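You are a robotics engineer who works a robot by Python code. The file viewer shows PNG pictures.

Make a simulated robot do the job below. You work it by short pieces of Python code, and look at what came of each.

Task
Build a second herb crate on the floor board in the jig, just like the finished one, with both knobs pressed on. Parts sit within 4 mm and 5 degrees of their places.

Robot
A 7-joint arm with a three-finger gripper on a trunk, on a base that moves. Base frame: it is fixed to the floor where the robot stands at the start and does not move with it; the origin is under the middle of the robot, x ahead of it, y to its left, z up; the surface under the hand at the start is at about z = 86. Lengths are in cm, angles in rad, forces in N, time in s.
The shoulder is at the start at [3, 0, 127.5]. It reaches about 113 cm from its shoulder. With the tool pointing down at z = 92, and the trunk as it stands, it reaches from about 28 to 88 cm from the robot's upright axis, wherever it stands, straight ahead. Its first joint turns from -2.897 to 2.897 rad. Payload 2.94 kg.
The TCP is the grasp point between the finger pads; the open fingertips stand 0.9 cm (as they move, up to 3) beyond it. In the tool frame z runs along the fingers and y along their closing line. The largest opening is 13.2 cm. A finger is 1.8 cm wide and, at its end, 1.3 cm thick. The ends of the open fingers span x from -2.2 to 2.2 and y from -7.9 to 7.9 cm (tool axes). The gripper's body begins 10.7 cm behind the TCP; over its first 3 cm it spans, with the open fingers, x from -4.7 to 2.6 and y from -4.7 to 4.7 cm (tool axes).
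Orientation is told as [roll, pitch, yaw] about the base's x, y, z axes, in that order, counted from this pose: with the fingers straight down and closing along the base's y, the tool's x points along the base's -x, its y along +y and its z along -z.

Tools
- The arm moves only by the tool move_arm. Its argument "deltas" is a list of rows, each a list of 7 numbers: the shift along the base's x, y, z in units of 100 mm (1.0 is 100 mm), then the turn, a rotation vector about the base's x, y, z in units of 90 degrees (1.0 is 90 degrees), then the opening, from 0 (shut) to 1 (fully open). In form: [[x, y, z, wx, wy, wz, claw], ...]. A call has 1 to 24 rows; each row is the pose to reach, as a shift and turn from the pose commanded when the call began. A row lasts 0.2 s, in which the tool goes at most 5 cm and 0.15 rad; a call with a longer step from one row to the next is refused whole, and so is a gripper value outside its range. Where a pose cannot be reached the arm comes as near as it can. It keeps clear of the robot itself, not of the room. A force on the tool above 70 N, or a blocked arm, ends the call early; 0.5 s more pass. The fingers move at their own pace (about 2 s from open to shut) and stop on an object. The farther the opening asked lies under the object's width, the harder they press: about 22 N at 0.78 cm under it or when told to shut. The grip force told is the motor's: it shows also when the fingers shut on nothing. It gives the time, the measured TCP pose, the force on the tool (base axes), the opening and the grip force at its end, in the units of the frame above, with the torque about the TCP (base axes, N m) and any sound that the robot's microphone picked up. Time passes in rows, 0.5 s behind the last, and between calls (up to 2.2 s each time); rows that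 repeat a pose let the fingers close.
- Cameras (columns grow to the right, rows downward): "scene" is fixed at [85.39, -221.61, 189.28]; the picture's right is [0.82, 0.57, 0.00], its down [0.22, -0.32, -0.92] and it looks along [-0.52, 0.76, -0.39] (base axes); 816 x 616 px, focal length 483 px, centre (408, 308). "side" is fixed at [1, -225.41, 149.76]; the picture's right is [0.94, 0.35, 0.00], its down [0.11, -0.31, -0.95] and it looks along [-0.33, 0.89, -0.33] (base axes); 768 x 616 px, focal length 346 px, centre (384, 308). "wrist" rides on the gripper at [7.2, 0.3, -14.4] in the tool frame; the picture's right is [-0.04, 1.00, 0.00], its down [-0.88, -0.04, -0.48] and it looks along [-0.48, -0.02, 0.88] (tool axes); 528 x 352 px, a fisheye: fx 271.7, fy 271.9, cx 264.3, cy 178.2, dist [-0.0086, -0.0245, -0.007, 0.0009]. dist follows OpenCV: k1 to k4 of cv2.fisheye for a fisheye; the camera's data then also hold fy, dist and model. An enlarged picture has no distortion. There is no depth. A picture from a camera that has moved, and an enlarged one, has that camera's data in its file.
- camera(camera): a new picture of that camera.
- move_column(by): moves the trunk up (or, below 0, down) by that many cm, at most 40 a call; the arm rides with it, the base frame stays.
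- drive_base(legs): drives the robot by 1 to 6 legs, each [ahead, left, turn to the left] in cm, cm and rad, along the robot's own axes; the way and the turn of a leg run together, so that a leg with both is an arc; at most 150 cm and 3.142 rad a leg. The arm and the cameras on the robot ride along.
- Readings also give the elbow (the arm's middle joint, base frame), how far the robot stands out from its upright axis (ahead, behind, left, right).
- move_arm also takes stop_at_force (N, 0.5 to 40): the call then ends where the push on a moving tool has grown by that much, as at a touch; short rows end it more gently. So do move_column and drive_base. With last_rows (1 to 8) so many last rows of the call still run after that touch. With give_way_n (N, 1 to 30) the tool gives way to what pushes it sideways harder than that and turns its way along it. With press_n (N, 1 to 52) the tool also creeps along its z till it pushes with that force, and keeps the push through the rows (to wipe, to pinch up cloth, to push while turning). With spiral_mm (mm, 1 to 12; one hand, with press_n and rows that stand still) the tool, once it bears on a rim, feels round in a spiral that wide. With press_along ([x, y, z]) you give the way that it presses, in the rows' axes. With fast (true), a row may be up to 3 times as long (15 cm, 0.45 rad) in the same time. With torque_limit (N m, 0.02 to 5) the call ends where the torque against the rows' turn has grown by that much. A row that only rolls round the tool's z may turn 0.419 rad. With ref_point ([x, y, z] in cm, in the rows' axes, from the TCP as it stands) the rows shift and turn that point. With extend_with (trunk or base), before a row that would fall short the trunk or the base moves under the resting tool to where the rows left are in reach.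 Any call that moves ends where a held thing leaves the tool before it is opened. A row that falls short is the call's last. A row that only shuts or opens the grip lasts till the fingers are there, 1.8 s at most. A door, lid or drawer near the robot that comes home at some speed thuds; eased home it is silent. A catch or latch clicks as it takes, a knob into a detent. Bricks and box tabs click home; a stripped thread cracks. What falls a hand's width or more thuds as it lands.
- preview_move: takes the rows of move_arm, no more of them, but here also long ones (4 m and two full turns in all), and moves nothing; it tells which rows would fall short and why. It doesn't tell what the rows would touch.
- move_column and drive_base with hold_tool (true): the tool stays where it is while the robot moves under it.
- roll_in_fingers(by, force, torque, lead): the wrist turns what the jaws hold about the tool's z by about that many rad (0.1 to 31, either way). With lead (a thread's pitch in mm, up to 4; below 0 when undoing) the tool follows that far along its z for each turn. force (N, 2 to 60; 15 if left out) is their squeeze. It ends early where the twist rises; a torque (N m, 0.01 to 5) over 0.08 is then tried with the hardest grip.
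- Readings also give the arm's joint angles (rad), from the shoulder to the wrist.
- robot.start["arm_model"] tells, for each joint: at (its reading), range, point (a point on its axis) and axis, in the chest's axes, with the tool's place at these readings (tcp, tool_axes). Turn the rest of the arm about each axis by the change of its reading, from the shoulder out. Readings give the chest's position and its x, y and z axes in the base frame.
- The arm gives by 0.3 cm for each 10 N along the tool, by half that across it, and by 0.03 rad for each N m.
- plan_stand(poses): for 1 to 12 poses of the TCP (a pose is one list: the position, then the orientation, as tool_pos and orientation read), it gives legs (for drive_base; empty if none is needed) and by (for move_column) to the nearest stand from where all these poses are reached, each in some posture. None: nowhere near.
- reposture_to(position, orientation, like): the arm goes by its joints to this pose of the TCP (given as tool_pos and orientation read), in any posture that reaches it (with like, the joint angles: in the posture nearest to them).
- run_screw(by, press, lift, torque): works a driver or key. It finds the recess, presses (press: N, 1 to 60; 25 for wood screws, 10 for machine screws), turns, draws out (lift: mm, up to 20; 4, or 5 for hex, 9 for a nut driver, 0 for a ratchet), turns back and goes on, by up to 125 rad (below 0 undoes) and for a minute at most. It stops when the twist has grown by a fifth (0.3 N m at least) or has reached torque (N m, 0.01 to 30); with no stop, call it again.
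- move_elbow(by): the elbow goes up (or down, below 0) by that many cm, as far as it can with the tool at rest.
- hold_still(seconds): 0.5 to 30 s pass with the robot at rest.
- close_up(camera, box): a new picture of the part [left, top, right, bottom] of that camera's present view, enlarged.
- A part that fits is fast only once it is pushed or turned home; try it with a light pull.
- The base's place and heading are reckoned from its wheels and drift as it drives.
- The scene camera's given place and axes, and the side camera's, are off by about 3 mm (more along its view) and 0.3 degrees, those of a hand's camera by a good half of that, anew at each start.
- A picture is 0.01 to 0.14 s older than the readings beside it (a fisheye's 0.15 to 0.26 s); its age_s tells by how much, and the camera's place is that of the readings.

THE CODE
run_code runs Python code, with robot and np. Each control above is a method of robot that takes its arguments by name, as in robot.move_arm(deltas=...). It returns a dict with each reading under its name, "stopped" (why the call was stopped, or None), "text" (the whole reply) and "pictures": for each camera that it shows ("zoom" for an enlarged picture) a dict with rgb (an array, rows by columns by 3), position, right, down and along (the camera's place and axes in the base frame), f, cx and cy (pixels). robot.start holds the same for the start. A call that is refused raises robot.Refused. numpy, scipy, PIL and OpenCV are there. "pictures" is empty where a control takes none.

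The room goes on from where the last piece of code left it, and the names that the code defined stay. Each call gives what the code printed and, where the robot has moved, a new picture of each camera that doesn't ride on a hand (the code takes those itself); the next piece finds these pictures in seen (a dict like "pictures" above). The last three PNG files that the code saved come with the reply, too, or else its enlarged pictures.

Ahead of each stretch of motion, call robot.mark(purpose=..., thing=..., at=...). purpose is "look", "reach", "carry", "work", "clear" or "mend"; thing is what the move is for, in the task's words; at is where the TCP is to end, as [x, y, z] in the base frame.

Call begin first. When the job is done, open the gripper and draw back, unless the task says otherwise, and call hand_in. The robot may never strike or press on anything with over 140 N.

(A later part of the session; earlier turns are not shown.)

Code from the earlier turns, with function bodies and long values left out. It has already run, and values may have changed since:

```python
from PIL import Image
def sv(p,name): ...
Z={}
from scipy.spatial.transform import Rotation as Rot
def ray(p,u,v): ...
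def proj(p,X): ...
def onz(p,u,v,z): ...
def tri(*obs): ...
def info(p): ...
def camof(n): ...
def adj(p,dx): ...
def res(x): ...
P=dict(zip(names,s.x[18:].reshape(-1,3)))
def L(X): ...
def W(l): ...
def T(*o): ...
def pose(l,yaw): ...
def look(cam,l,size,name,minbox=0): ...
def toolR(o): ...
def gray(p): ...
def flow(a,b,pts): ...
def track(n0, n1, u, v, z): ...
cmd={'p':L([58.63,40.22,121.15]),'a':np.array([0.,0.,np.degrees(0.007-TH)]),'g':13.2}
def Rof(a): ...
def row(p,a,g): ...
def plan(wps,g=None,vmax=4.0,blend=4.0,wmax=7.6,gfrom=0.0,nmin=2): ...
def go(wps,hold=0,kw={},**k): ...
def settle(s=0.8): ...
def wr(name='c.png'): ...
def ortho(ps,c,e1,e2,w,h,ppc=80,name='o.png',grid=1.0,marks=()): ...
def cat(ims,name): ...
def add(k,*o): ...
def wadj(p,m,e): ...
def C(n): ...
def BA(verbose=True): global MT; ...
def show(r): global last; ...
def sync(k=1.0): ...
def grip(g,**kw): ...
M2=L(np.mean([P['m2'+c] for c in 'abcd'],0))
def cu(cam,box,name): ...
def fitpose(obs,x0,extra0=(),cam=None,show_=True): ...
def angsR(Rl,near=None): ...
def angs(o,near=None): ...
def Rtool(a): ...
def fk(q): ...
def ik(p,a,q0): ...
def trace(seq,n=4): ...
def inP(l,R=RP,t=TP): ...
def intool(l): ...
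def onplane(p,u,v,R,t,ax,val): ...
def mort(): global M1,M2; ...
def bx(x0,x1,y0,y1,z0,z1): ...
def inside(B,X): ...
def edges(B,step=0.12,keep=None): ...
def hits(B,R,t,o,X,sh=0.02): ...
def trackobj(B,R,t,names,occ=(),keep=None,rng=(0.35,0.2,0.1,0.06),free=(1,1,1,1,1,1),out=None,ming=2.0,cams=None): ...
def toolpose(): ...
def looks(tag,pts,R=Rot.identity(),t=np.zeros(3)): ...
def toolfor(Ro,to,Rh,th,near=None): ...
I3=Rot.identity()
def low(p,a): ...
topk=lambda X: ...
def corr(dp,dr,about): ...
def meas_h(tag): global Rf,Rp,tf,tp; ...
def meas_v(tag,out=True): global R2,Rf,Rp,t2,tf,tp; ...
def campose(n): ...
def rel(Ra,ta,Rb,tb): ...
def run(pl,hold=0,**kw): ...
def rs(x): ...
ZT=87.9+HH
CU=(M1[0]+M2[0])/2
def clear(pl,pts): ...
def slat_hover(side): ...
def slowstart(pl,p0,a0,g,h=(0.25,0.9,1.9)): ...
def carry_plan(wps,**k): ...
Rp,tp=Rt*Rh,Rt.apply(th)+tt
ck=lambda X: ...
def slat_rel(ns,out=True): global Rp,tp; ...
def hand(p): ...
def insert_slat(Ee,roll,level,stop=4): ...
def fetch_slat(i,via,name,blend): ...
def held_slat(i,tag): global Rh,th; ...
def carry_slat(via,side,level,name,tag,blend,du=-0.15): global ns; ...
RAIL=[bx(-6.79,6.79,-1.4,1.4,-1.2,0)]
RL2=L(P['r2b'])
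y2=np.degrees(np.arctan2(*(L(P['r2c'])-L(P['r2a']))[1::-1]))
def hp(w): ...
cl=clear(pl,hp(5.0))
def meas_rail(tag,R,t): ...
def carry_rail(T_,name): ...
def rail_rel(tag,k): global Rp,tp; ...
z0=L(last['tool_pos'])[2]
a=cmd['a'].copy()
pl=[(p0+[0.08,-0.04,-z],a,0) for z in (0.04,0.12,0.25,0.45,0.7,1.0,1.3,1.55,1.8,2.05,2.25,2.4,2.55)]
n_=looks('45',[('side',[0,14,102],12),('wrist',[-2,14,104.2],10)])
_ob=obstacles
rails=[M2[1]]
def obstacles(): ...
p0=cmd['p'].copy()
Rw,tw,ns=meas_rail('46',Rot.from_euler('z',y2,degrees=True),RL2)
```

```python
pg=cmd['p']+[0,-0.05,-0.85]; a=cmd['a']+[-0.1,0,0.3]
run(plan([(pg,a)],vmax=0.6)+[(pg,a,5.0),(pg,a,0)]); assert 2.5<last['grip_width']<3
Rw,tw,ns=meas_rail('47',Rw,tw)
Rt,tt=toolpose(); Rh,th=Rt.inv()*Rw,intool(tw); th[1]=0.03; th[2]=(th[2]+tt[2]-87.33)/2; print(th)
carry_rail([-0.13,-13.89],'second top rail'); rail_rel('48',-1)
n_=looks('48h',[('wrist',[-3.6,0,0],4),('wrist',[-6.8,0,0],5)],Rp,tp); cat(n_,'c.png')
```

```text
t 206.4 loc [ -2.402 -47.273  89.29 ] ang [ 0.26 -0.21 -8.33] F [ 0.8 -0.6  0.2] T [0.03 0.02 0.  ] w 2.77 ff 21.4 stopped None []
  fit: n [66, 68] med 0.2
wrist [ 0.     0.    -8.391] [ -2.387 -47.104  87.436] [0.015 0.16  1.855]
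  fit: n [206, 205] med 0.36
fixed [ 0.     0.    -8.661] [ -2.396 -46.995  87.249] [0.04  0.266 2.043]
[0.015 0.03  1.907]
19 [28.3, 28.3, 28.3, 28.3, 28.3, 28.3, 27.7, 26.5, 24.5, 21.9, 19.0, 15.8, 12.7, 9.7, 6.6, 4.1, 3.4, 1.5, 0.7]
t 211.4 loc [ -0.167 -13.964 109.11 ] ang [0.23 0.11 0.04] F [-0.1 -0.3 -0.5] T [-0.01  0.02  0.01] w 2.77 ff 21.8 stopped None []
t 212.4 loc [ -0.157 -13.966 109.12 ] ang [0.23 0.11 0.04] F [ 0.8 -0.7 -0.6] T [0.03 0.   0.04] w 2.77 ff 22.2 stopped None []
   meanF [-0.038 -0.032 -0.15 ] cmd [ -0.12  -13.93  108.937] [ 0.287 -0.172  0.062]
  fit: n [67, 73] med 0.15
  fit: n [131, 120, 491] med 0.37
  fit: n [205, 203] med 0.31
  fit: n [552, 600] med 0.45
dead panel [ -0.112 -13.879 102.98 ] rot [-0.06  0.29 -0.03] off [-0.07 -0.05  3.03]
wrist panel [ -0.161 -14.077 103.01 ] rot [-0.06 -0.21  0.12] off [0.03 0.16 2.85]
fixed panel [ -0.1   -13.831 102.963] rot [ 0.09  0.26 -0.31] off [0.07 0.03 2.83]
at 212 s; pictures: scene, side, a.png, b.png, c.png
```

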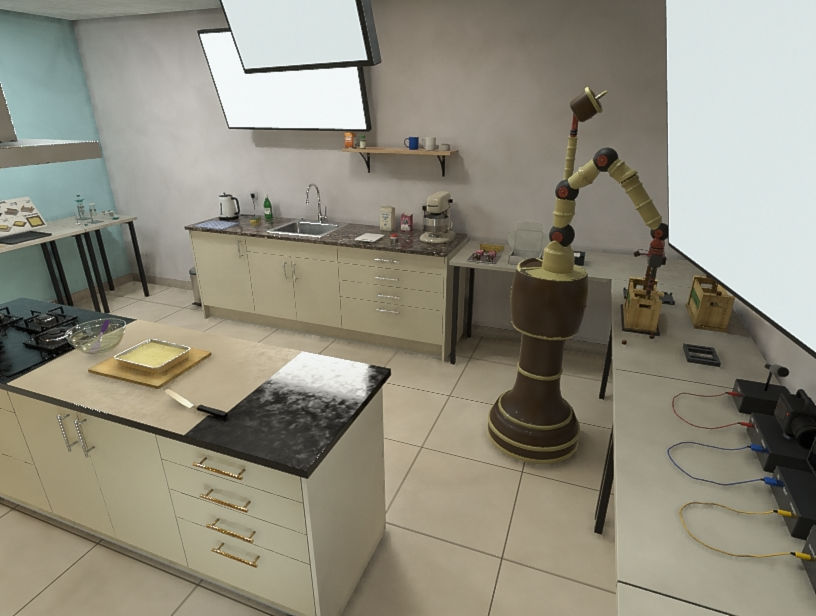

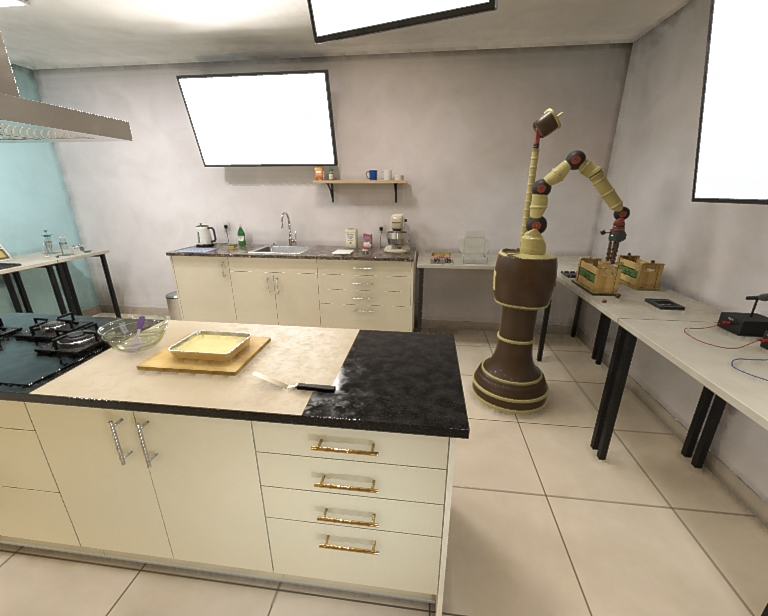

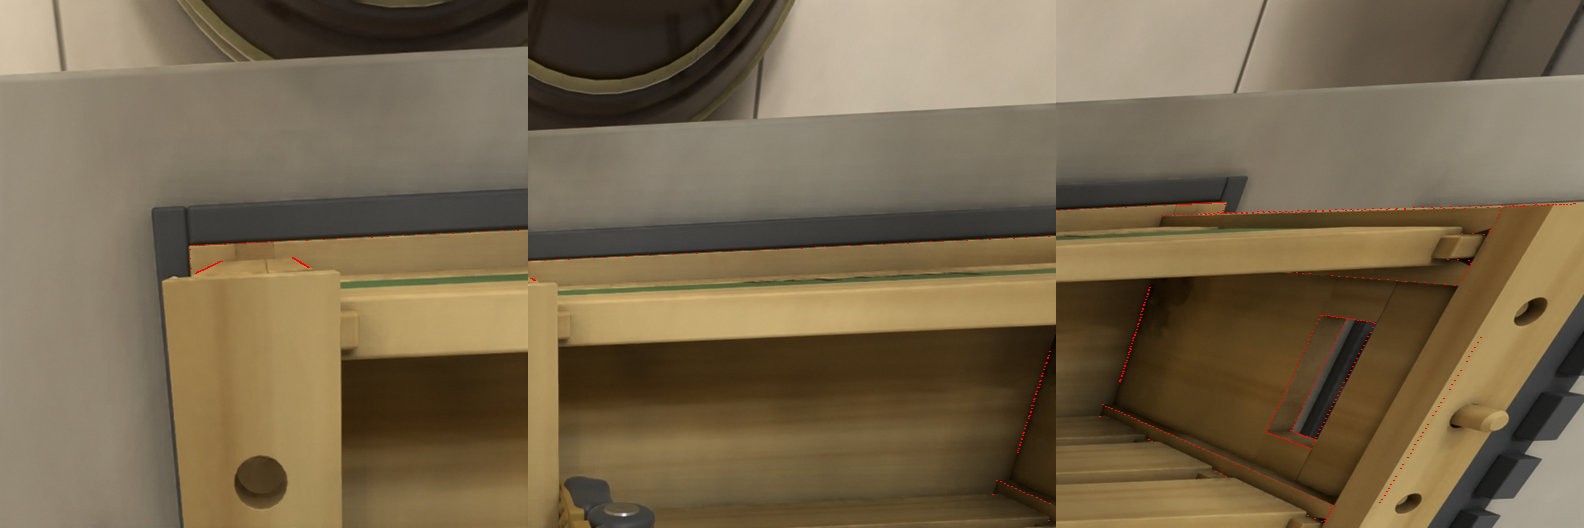

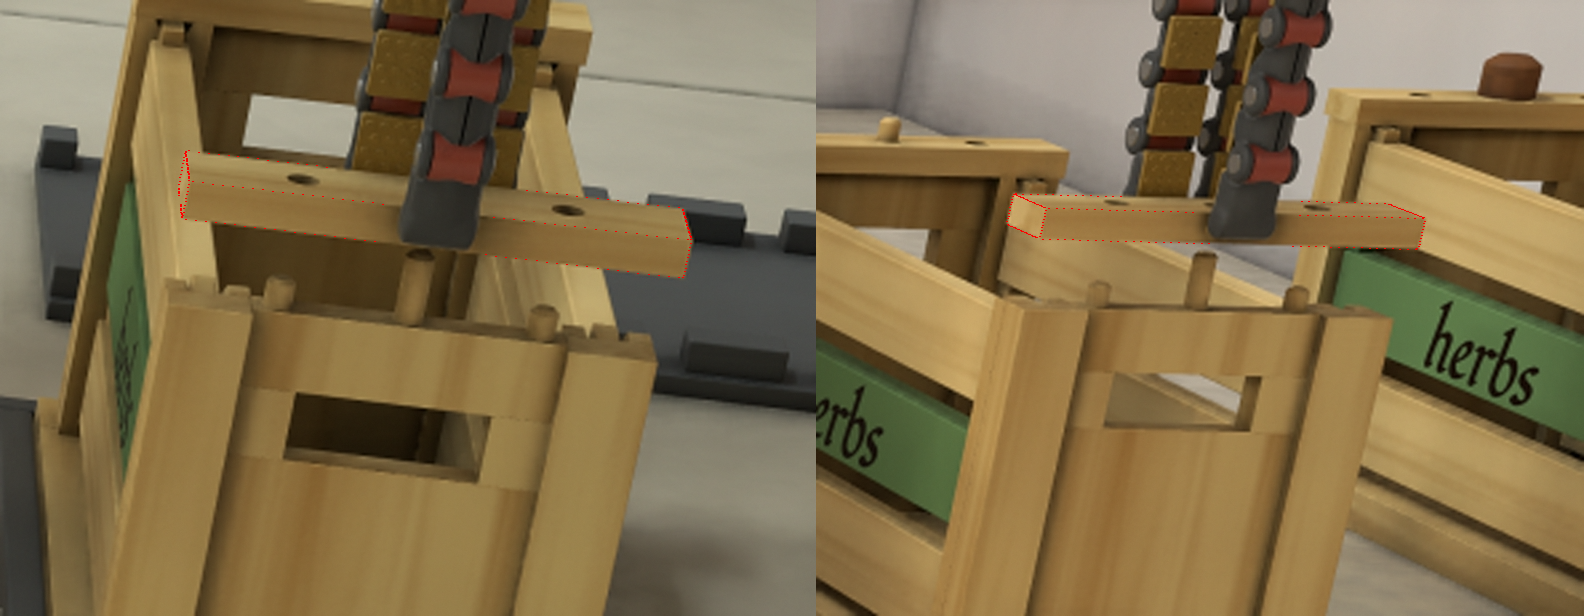

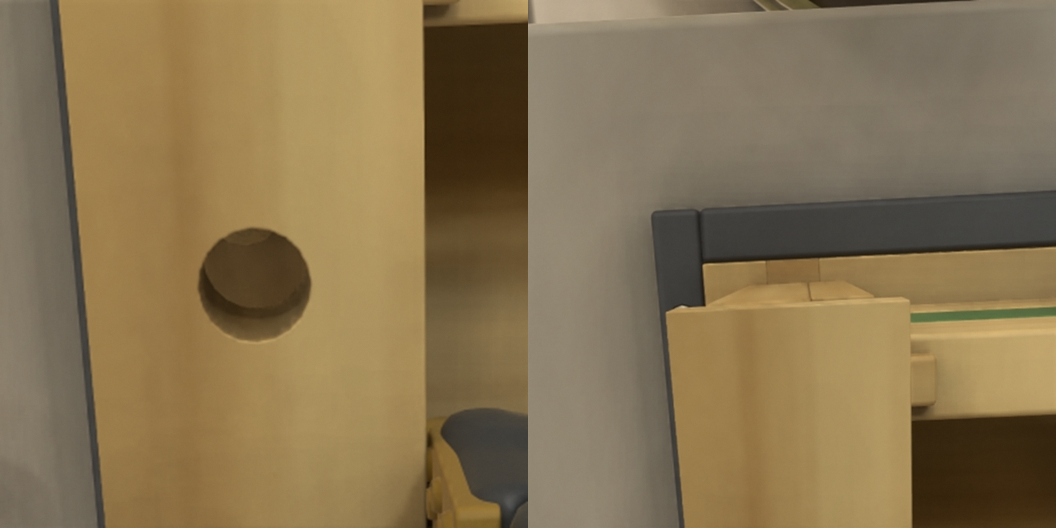

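```python
p=C('w48h_0'); pg_=L(onz(p,243,246,ZT+.85)); h_=L(onz(p,255,285,tp[2])); print(pg_,h_); ev=h_[1]-pg_[1]; print('off v',ev)
assert abs(ev)<0.3
z0=L(last['tool_pos'])[2]; p0=cmd['p'].copy(); a=cmd['a']+[0,-0.1,0.1]
d=np.array([-0.05,-0.8*ev-0.03,0])
pl=[(p0+d+[0,0,-z],a,0) for z in (0.1,0.3,0.5,0.7,0.95,1.25,1.55,1.85,2.15,2.4,2.6,2.8,2.95,3.1)]
run(pl,stop_at_force=5); print('left',2.88+L(last['tool_pos'])[2]-z0)
n_=looks('49',[('side',[0,-14,102],12),('wrist',[-2,-14,104.2],10)]); cat(n_,'a.png')
```

```text
[ -3.365 -14.069 103.83 ] [ -3.745 -13.918 107.213]
off v 0.15056511019403196
t 215.9 loc [ -0.061 -14.081 106.15 ] ang [ 0.4  -0.11  0.09] F [-1.7  0.1  1.7] T [-0.05  0.11 -0.02] w 2.77 ff 21.8 stopped stopped in row 14: the force on the tool changed by as much as was asked; the commanded pose now lies on the row's line, as far along as the tool got []
left -0.09000000000000341
at 216 s; pictures: scene, side, a.png
```

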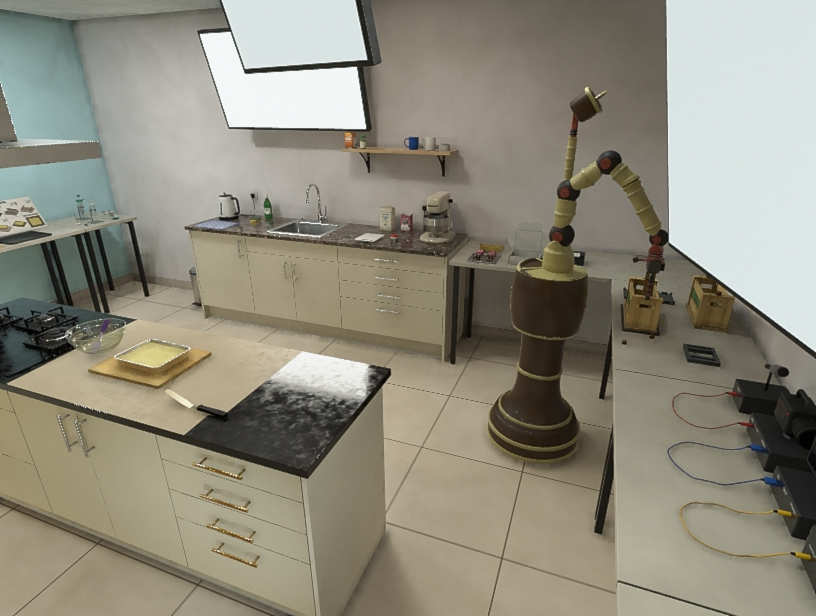

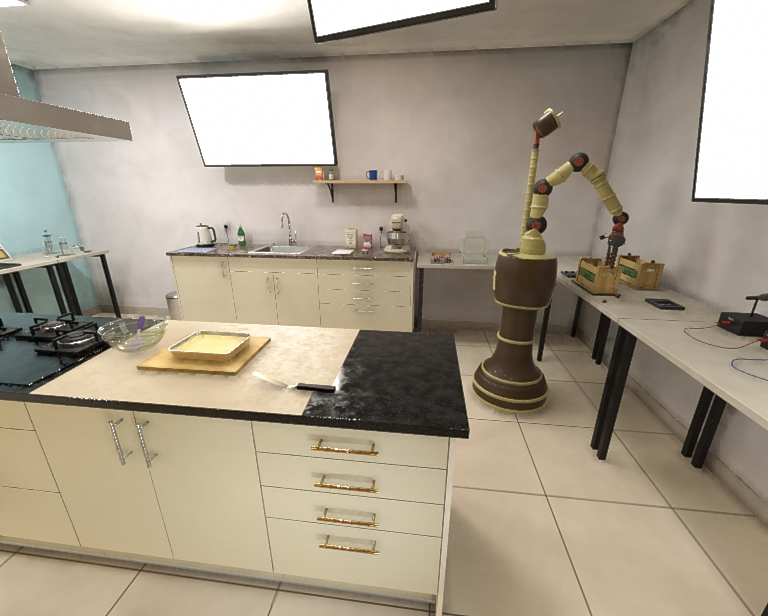

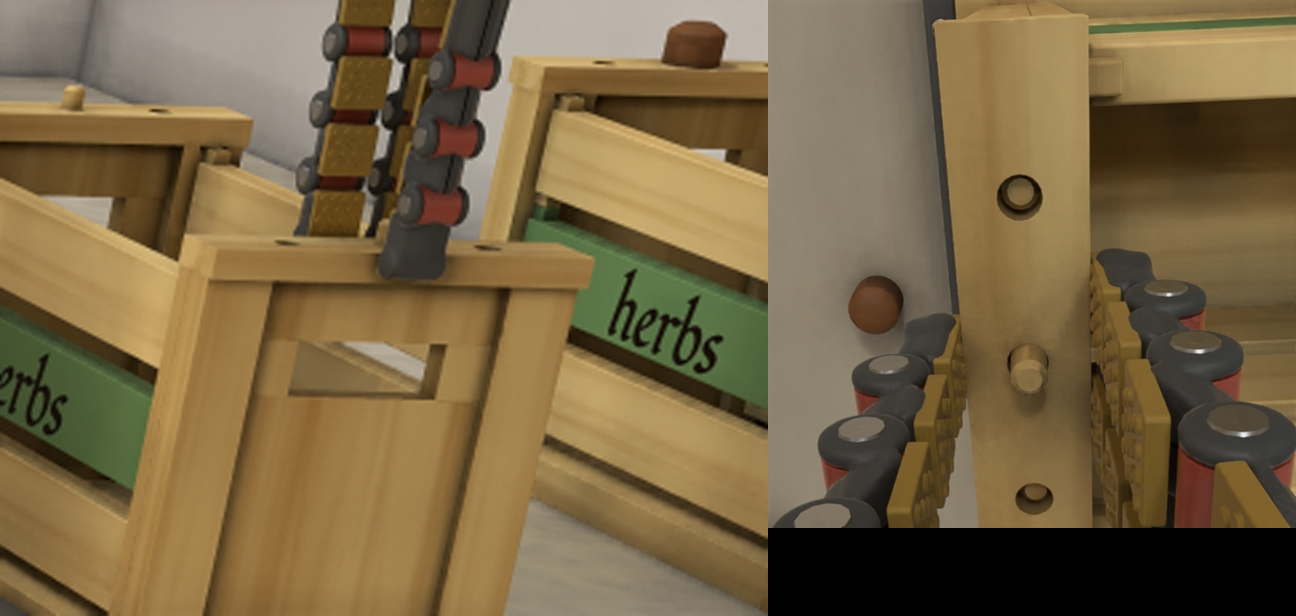

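```python
rails.append(-14.0)
K1=L(P['k1']); K2=L(P['k2']); print(K1,K2)
p0=cmd['p'].copy(); ak=[3,0,90]
robot.mark(purpose='clear',thing='second top rail',at=list(W([p0[0],p0[1],110])))
pl=plan([([p0[0],p0[1],111],None),([K1[0],-24.5,109.5],[2,0,45]),([K1[0],-22.5,98],ak),([K1[0],K1[1]-0.2,90.9],None)],g=4.6,blend=[2,5,3],vmax=3.0); cl=clear(pl,hp(4.6)); print(len(pl),cl); assert min(cl[1:])>0.9
grip(4.6)
robot.mark(purpose='reach',thing='first knob',at=list(W([K1[0],K1[1]-0.1,89.25])))
run(pl); settle()
n_=looks('50',[('wrist',[K1[0],K1[1],87.5],7),('scene',[K1[0],K1[1],88],7),('side',[K1[0],K1[1],88],7),('side',[K1[0],K1[1]+3,99],18)]); cat(n_[:2],'a.png'); cat(n_[2:],'b.png')
```

```text
[  4.382 -20.589  88.013] [ -7.956 -31.42   88.   ]
18 [0.8, 1.9, 2.7, 2.6, 2.5, 3.2, 3.3, 3.5, 3.8, 4.1, 4.3, 4.2, 4.4, 4.5, 4.1, 2.0, 1.5, 1.5]
t 216.8 loc [ -0.107 -14.101 106.11 ] ang [0.4  0.   0.09] F [ 0.  -0.4 -0.7] T [-0.01  0.   -0.04] w 4.6 ff 0.1 stopped None []
t 221.3 loc [  4.558 -20.793  90.93 ] ang [ 3.04  0.17 89.94] F [-0.8 -0.6  0.4] T [-0.   -0.01 -0.01] w 4.6 ff 0.0 stopped None []
t 222.1 loc [  4.549 -20.791  90.94 ] ang [ 3.04  0.17 89.94] F [-0.4  0.1 -1.3] T [ 0.06 -0.02 -0.01] w 4.6 ff 0.0 stopped None []
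   meanF [ 0.138 -0.156 -0.18 ] cmd [  4.382 -20.789  90.9  ] [ 3.  0. 90.]
at 222 s; pictures: scene, side, a.png, b.png
```

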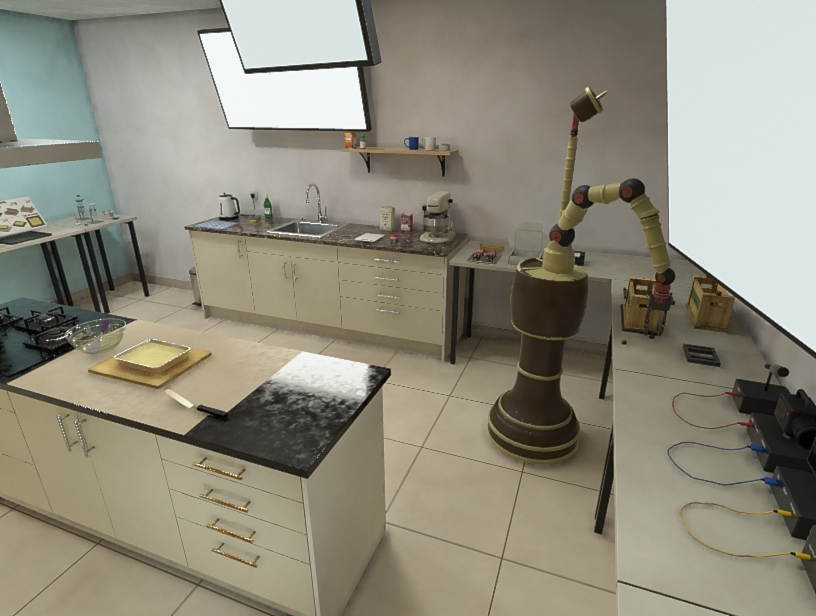

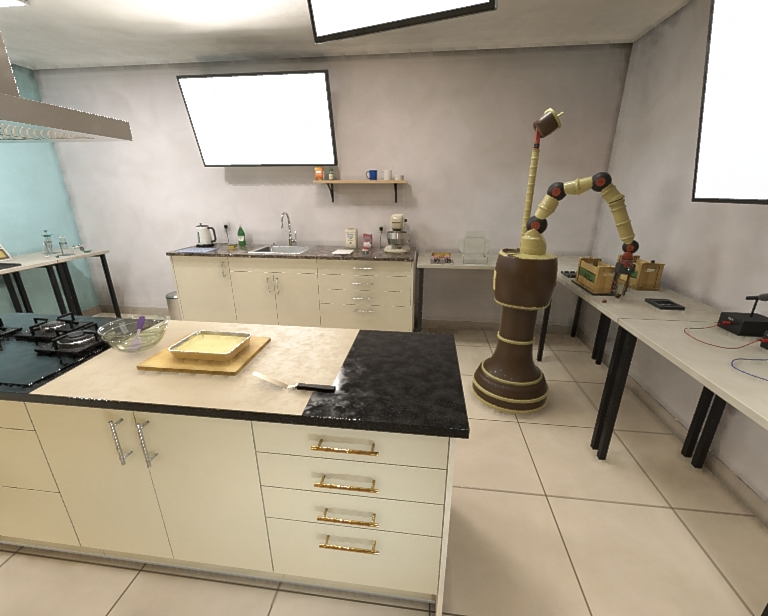

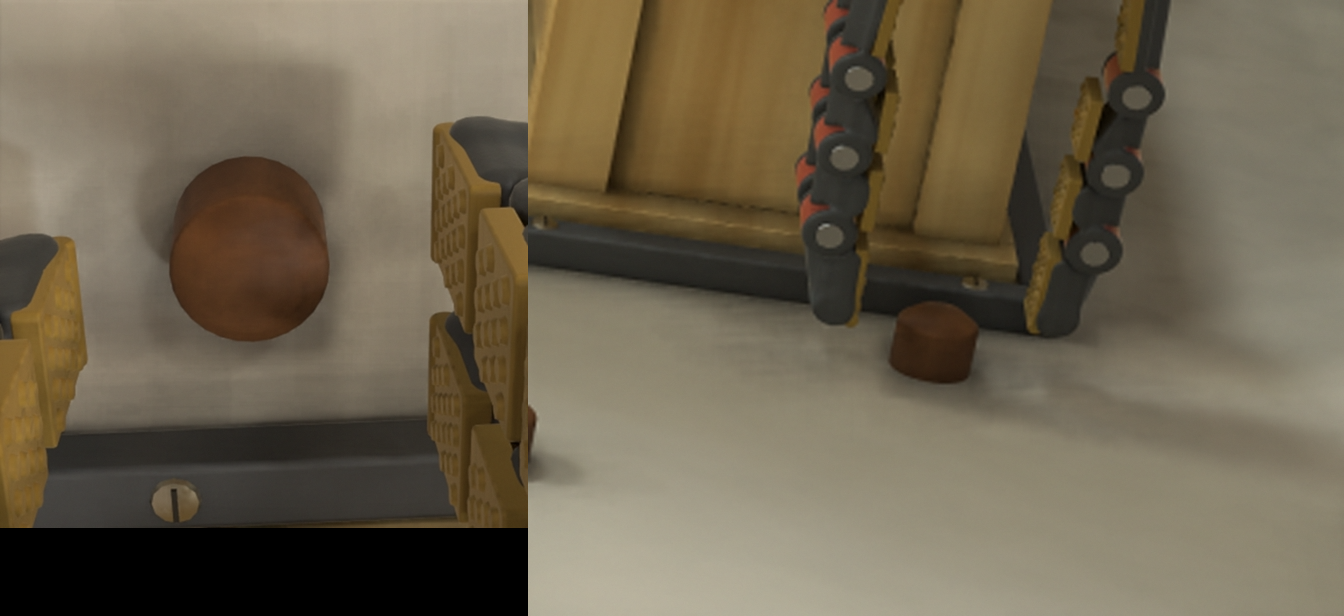

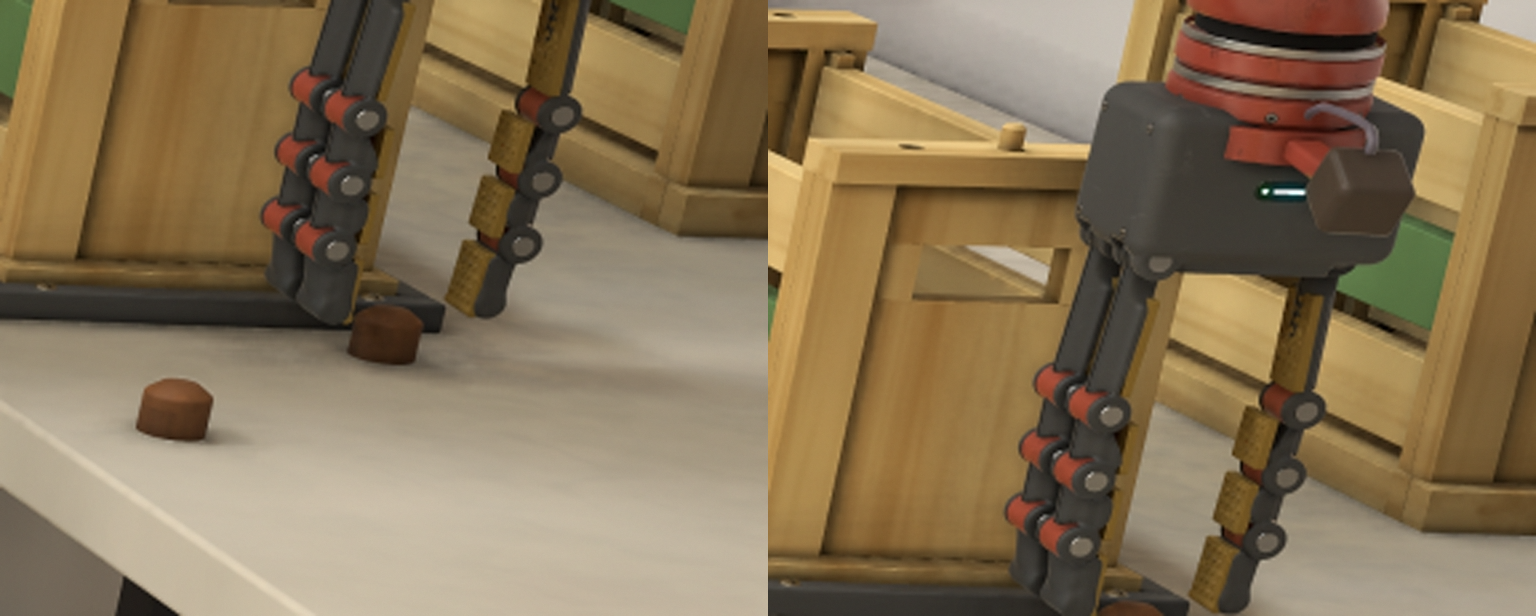

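```python
ZTAB=86.13
p=C('w50_0')
for h in (1.3,1.4,1.5):
    a_,b_=L(onz(p,170,265,ZTAB+h)),L(onz(p,329,262,ZTAB+h)); r_=np.linalg.norm(a_-b_)/2
    print(h,r_,(a_+b_)/2,'far',L(onz(p,251,341,ZTAB+h))[1]-r_,'near top',L(onz(p,248,196,ZTAB+h))[1]+r_,'near bottom',L(onz(p,249,156,ZTAB))[1]+r_)
p=C('s50_1'); 
for uv in [(362,366),(367,322),(450,329),(443,372),(410,309)]: print(onplane(p,*uv,I3,np.zeros(3),1,K1[1]))
Rt,tt=toolpose()
for uv,y in [((434,126),2.36),((432,257),2.36),((431,317),2.36),((429,432),2.36),((75,239),-2.36),((86,366),-2.36)]: print(onplane(C('w50_0'),*uv,Rt,tt,2,2.78))
```

```text
1.3 1.093068713780333 [  4.468 -20.759  87.43 ] far -20.65003449807525 near top -20.65312217335398 near bottom -20.730601031762813
1.4 1.08680727398544 [  4.466 -20.805  87.53 ] far -20.69655942182312 near top -20.6996294099312 near bottom -20.736862471557707
1.5 1.0805458341905396 [  4.463 -20.851  87.63 ] far -20.743084345570978 near top -20.746136646508425 near bottom -20.743123911352605
[  3.57  -20.589  85.924]
[  3.457 -20.589  87.371]
[  5.682 -20.589  87.522]
[  5.742 -20.589  86.103]
[  4.518 -20.589  87.985]
[2.183 2.49  2.78 ]
[0.428 2.491 2.78 ]
[-0.434  2.49   2.78 ]
[-2.196  2.488  2.78 ]
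[ 0.886 -2.174  2.78 ]
[-0.957 -2.22   2.78 ]
at 222 s; pictures: none, as the robot has not moved
```

```python
pg=cmd['p']+[0.1,-0.06,-1.68]; a=cmd['a'].copy()
run(plan([(pg,a)],vmax=0.7)+[(pg,a,4.6),(pg,a,0)]); settle(0.5)
n_=looks('51',[('wrist',[K1[0],K1[1],87.5],6),('scene',[K1[0],K1[1],88],7),('side',[K1[0],K1[1],88],7)]); cat(n_[:2],'a.png'); sv(Z[n_[2]],'b.png')
```

```text
t 224.5 loc [  4.629 -20.799  89.27 ] ang [ 3.09  0.23 90.05] F [-1.1 -0.3  0. ] T [ 0.01 -0.08  0.05] w 2.07 ff 21.8 stopped None []
t 225.0 loc [  4.629 -20.799  89.26 ] ang [ 3.09  0.23 90.05] F [ 0.5  1.  -0.4] T [ 0.01 -0.01  0.  ] w 2.07 ff 22.3 stopped None []
   meanF [ 0.173 -0.359  0.07 ] cmd [  4.482 -20.849  89.22 ] [ 3.  0. 90.]
at 225 s; pictures: scene, side, a.png, b.png
```

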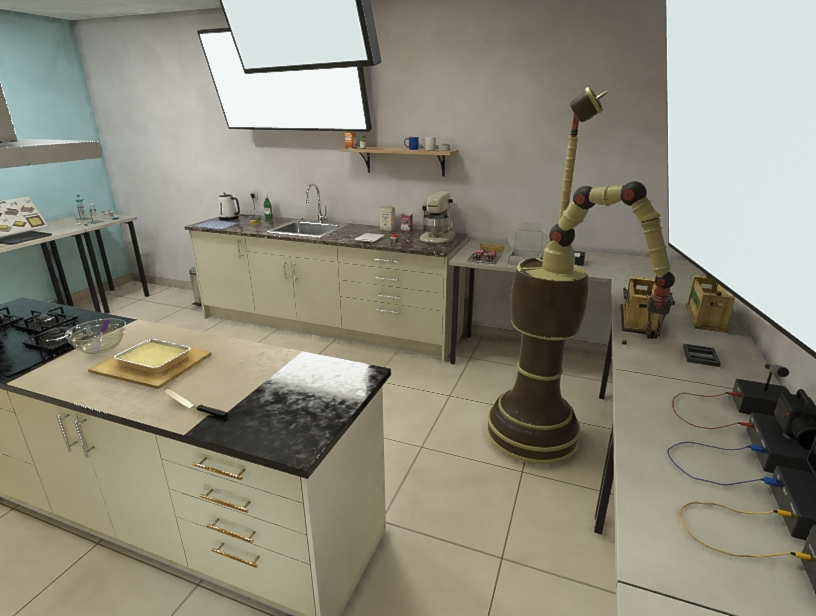

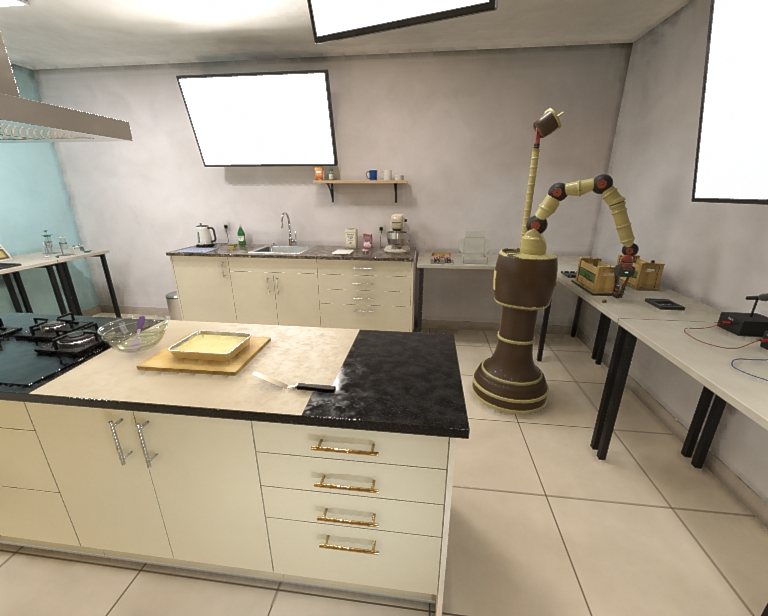

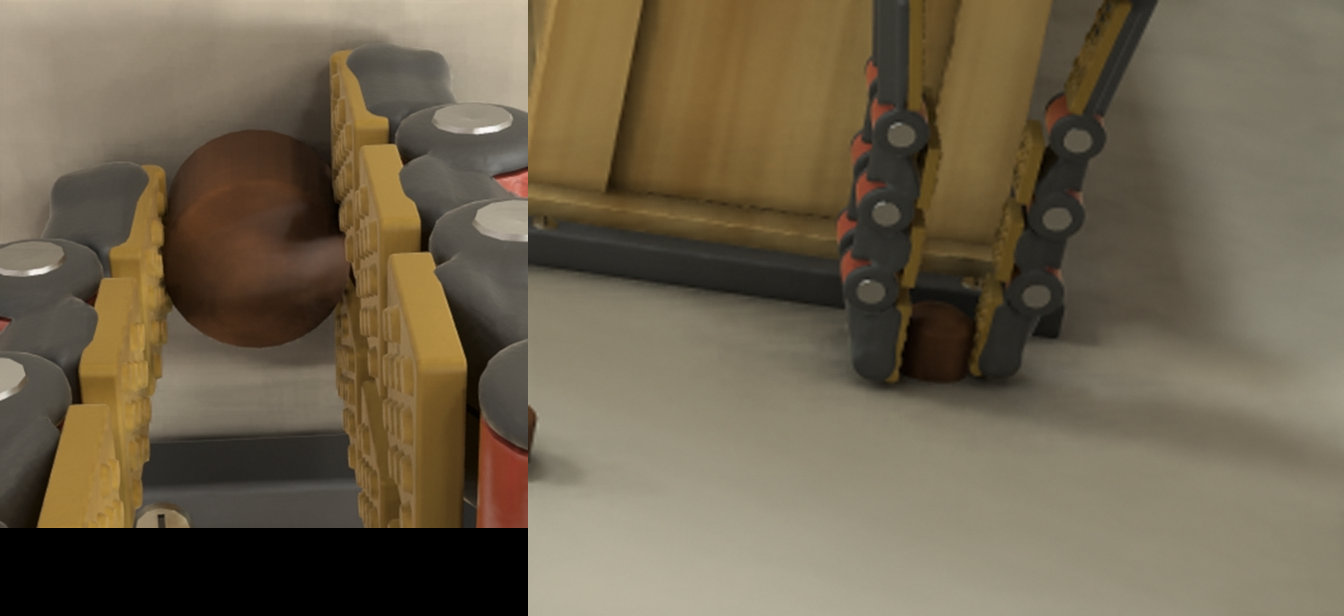

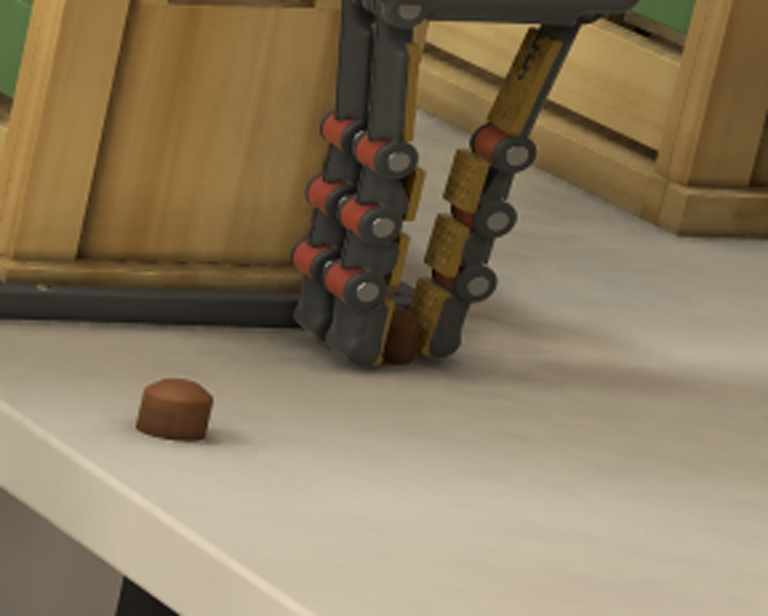

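```python
KR,KH=1.09,1.48
p=C('w51_0'); kb=L(onz(p,254,130,ZTAB))+[0,KR,0]; kt=L(onz(p,258,347,ZTAB+KH))-[0,KR,0]; kn=L(onz(p,255,184,ZTAB+KH))+[0,KR,0]; print(kb,kt,kn,intool(kb),intool(kt), intool(L(onz(p,165,258,ZTAB+KH))))
Rt,tt=toolpose(); print([onplane(p,*uv,Rt,tt,2,2.85) for uv in [(331,55),(165,168)]])
kin=np.array([0.05,0.05,3.13])
kpts=np.r_[hp(2.1),[[x,y,3.15] for x in (-1.1,0,1.1) for y in (-1.1,0,1.1)]]
def carry_knob(peg,a,name,back):
    pf=np.array([peg[0],peg[1],ZT+2.19+0.65])-Rtool(a).apply(kin); p0=cmd['p'].copy()
    pl=carry_plan([([p0[0],p0[1]-back,112.5],None),(pf+[0,0,2.8],a),(pf,a)],vmax=3.6,blend=[6 if back else 12,2.5]); cl=clear(pl,kpts); print(len(pl),cl); assert min(cl[:-2])>1.0
    robot.mark(purpose='carry',thing=name,at=list(W(pf-[0,0,0.7])))
    r=run(pl); assert not r['stopped']; settle(1.0)
carry_knob([-0.15,14.03],[1.5,0,90],'first knob',1.5)
def knob_pics(tag,v):
    global n_
    n_=looks(tag,[('wrist',[0,v,106.3],7),('scene',[0,v,105.5],6),('side',[0,v,105.5],6),('wrist',[0,v,104.2],18)]); cat([n_[0],n_[3]],'a.png'); cat(n_[1:3],'b.png')
knob_pics('52',14)
```

```text
[  4.358 -20.705  86.13 ] [  4.418 -20.722  87.61 ] [  4.36  -20.665  87.61 ] [0.075 0.258 3.132] [0.012 0.204 1.653] [ 0.166 -0.817  1.64 ]
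[array([2.109, 1.197, 2.85 ]), array([ 0.812, -0.831,  2.85 ])]
21 [1.5, 1.5, 1.6, 1.6, 3.5, 3.7, 3.9, 3.9, 4.7, 4.7, 4.4, 4.1, 5.1, 6.1, 6.1, 6.1, 6.1, 4.3, 3.4, 1.5, 0.6]
t 229.7 loc [  0.063  14.126 109.04 ] ang [ 1.66  0.34 89.82] F [0.1 0.5 1. ] T [ 0.    0.02 -0.01] w 2.07 ff 21.9 stopped None []
t 230.7 loc [  0.092  14.16  109.04 ] ang [ 1.66  0.34 89.88] F [-0.3 -0.9  0.1] T [ 0.01 -0.02  0.01] w 2.07 ff 21.9 stopped None []
   meanF [ 0.105 -0.076 -0.37 ] cmd [ -0.1    13.998 108.95 ] [ 1.5  0.  90. ]
at 231 s; pictures: scene, side, a.png, b.png
```

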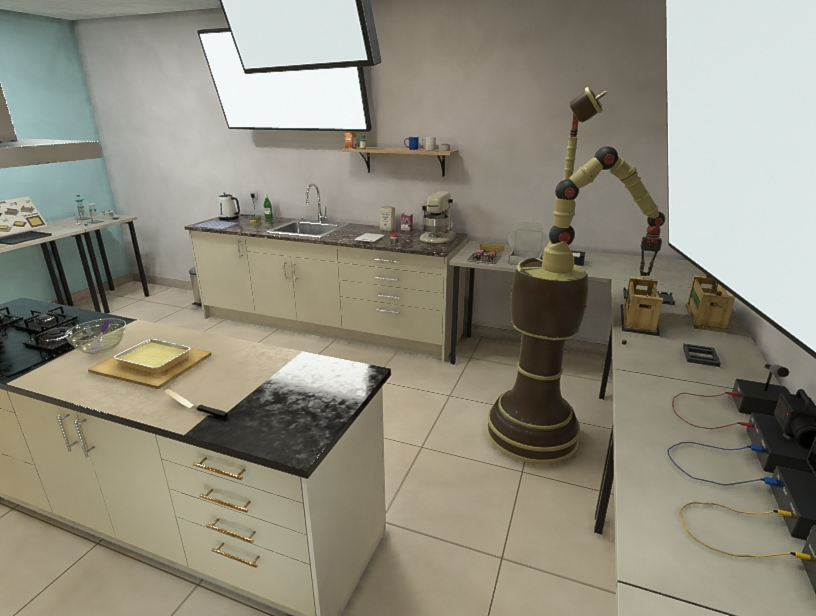

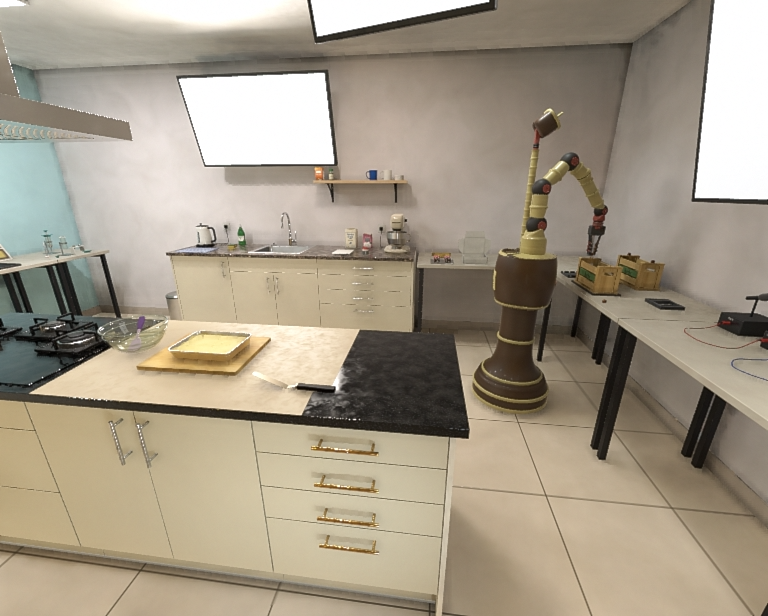

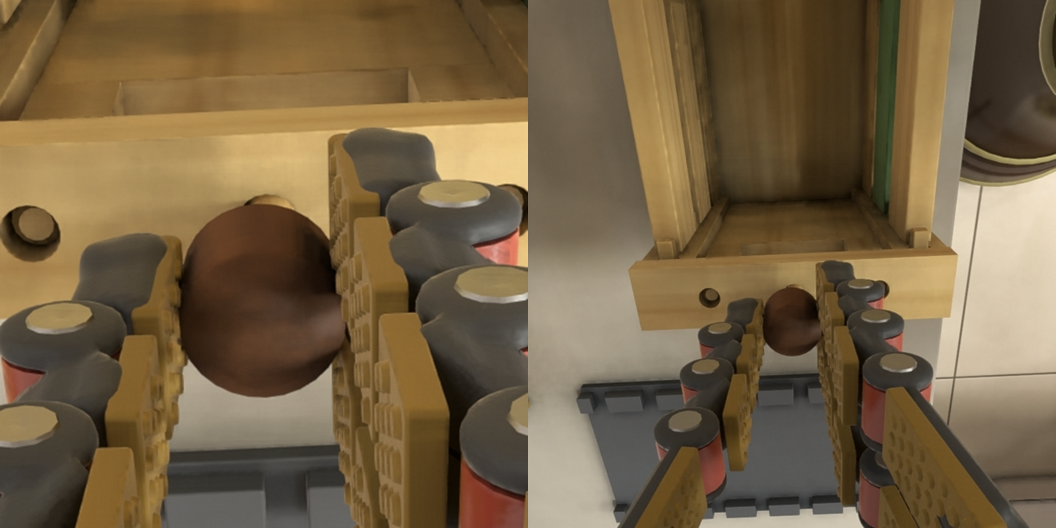

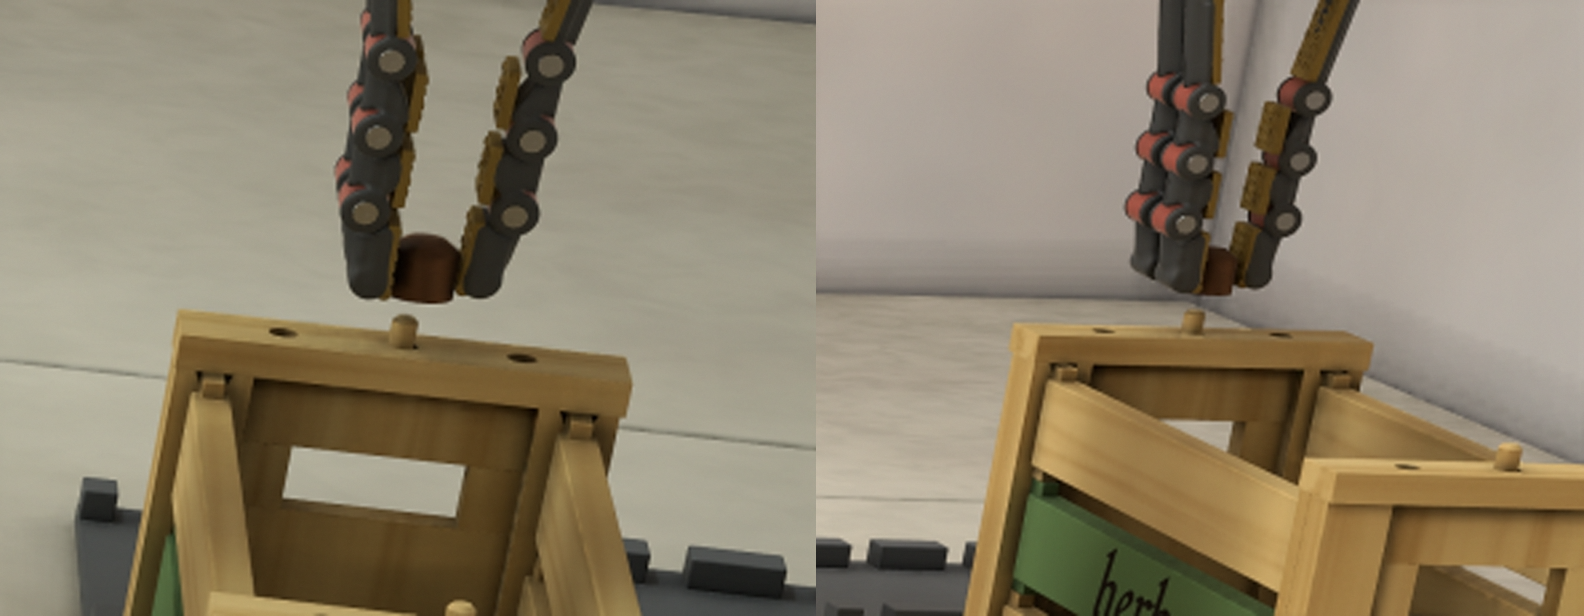

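```python
Rr,tr=trackobj(RAIL,I3,np.array([CU,M2[1],ZT+1.2]),[n_[0],n_[3]],occ=[([bx(-1.2,1.2,-1.2,1.2,0,2)],I3,np.array([0,14.15,105.9]))],rng=(.2,.1,.06),free=(0,0,1,1,1,1),keep=topk); print(np.degrees(Rr.as_rotvec()),tr)
p=C(n_[0]); Rt,tt=toolpose()
sp=L(onz(p,36,224,tr[2]-.35))-Rr.apply([3.6,0,0]); print('peg',sp,'hole',L(onz(p,31,234,tr[2]))-Rr.apply([3.6,0,0]),L(onz(p,270,194,tr[2]))+[0,.46,0])
Ra,ta=campose('w51_0'); Rb,tb=campose(n_[0]); kb2=Rb.apply(Ra.inv().apply(np.array([4.39,-20.71,ZTAB])-ta))+tb; print('carried',kb2)
print('knob',L(onz(p,262,205,kb2[2]))+[0,KR,0],L(onz(p,264,397,kb2[2]+KH))-[0,KR,0],L(onz(p,180,318,kb2[2]+KH))-[KR,0,0])
print('fixed peg',T((n_[1],405,318),(n_[2],379,312)),'knob',onplane(C(n_[1]),423,303,I3,np.zeros(3),1,14.15-KR),onplane(C(n_[1]),431,237,I3,np.zeros(3),1,14.15))
```

```text
fit: n [19, 99] med 0.05
[ 0.     0.    -0.173] [ -0.124  14.109 104.152]
peg [ -0.168  14.089 103.802] hole [ -0.138  14.111 104.152] [ -0.193  14.103 104.152]
carried [ -0.026  14.184 105.953]
knob [ -0.084  14.216 105.953] [  0.002  14.204 107.433] [ -0.05   14.063 107.433]
fixed peg (array([ -0.063,  14.251, 105.106]), [0.03, 0.03]) knob [  0.26   13.06  106.027] [  0.234  14.15  107.964]
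at 231 s; pictures: none, as the robot has not moved
```

```python
z0=L(last['tool_pos'])[2]; gap0=kb2[2]-tr[2]; p0=cmd['p'].copy(); a=cmd['a'].copy()
robot.mark(purpose='work',thing='first knob',at=list(W(p0-[0,0,gap0])))
pl=[(p0+[-0.08,-0.05,-z],a,0) for z in (0.15,0.4,0.62,0.8,0.95,1.1,1.25,1.4,1.55,1.7,1.85)]
run(pl,stop_at_force=5); print('gap',gap0+L(last['tool_pos'])[2]-z0)
knob_pics('53',14)
```

```text
t 233.6 loc [ -0.025  14.054 107.36 ] ang [ 1.66  0.34 89.88] F [-0.   1.1 -0.1] T [-0.01  0.02 -0.02] w 2.07 ff 22.0 stopped stopped in row 11: the force on the tool changed by as much as was asked; the commanded pose now lies on the row's line, as far along as the tool got [('heard', 'snap')]
gap 0.12073460525576252
at 234 s; pictures: scene, side, a.png, b.png
```

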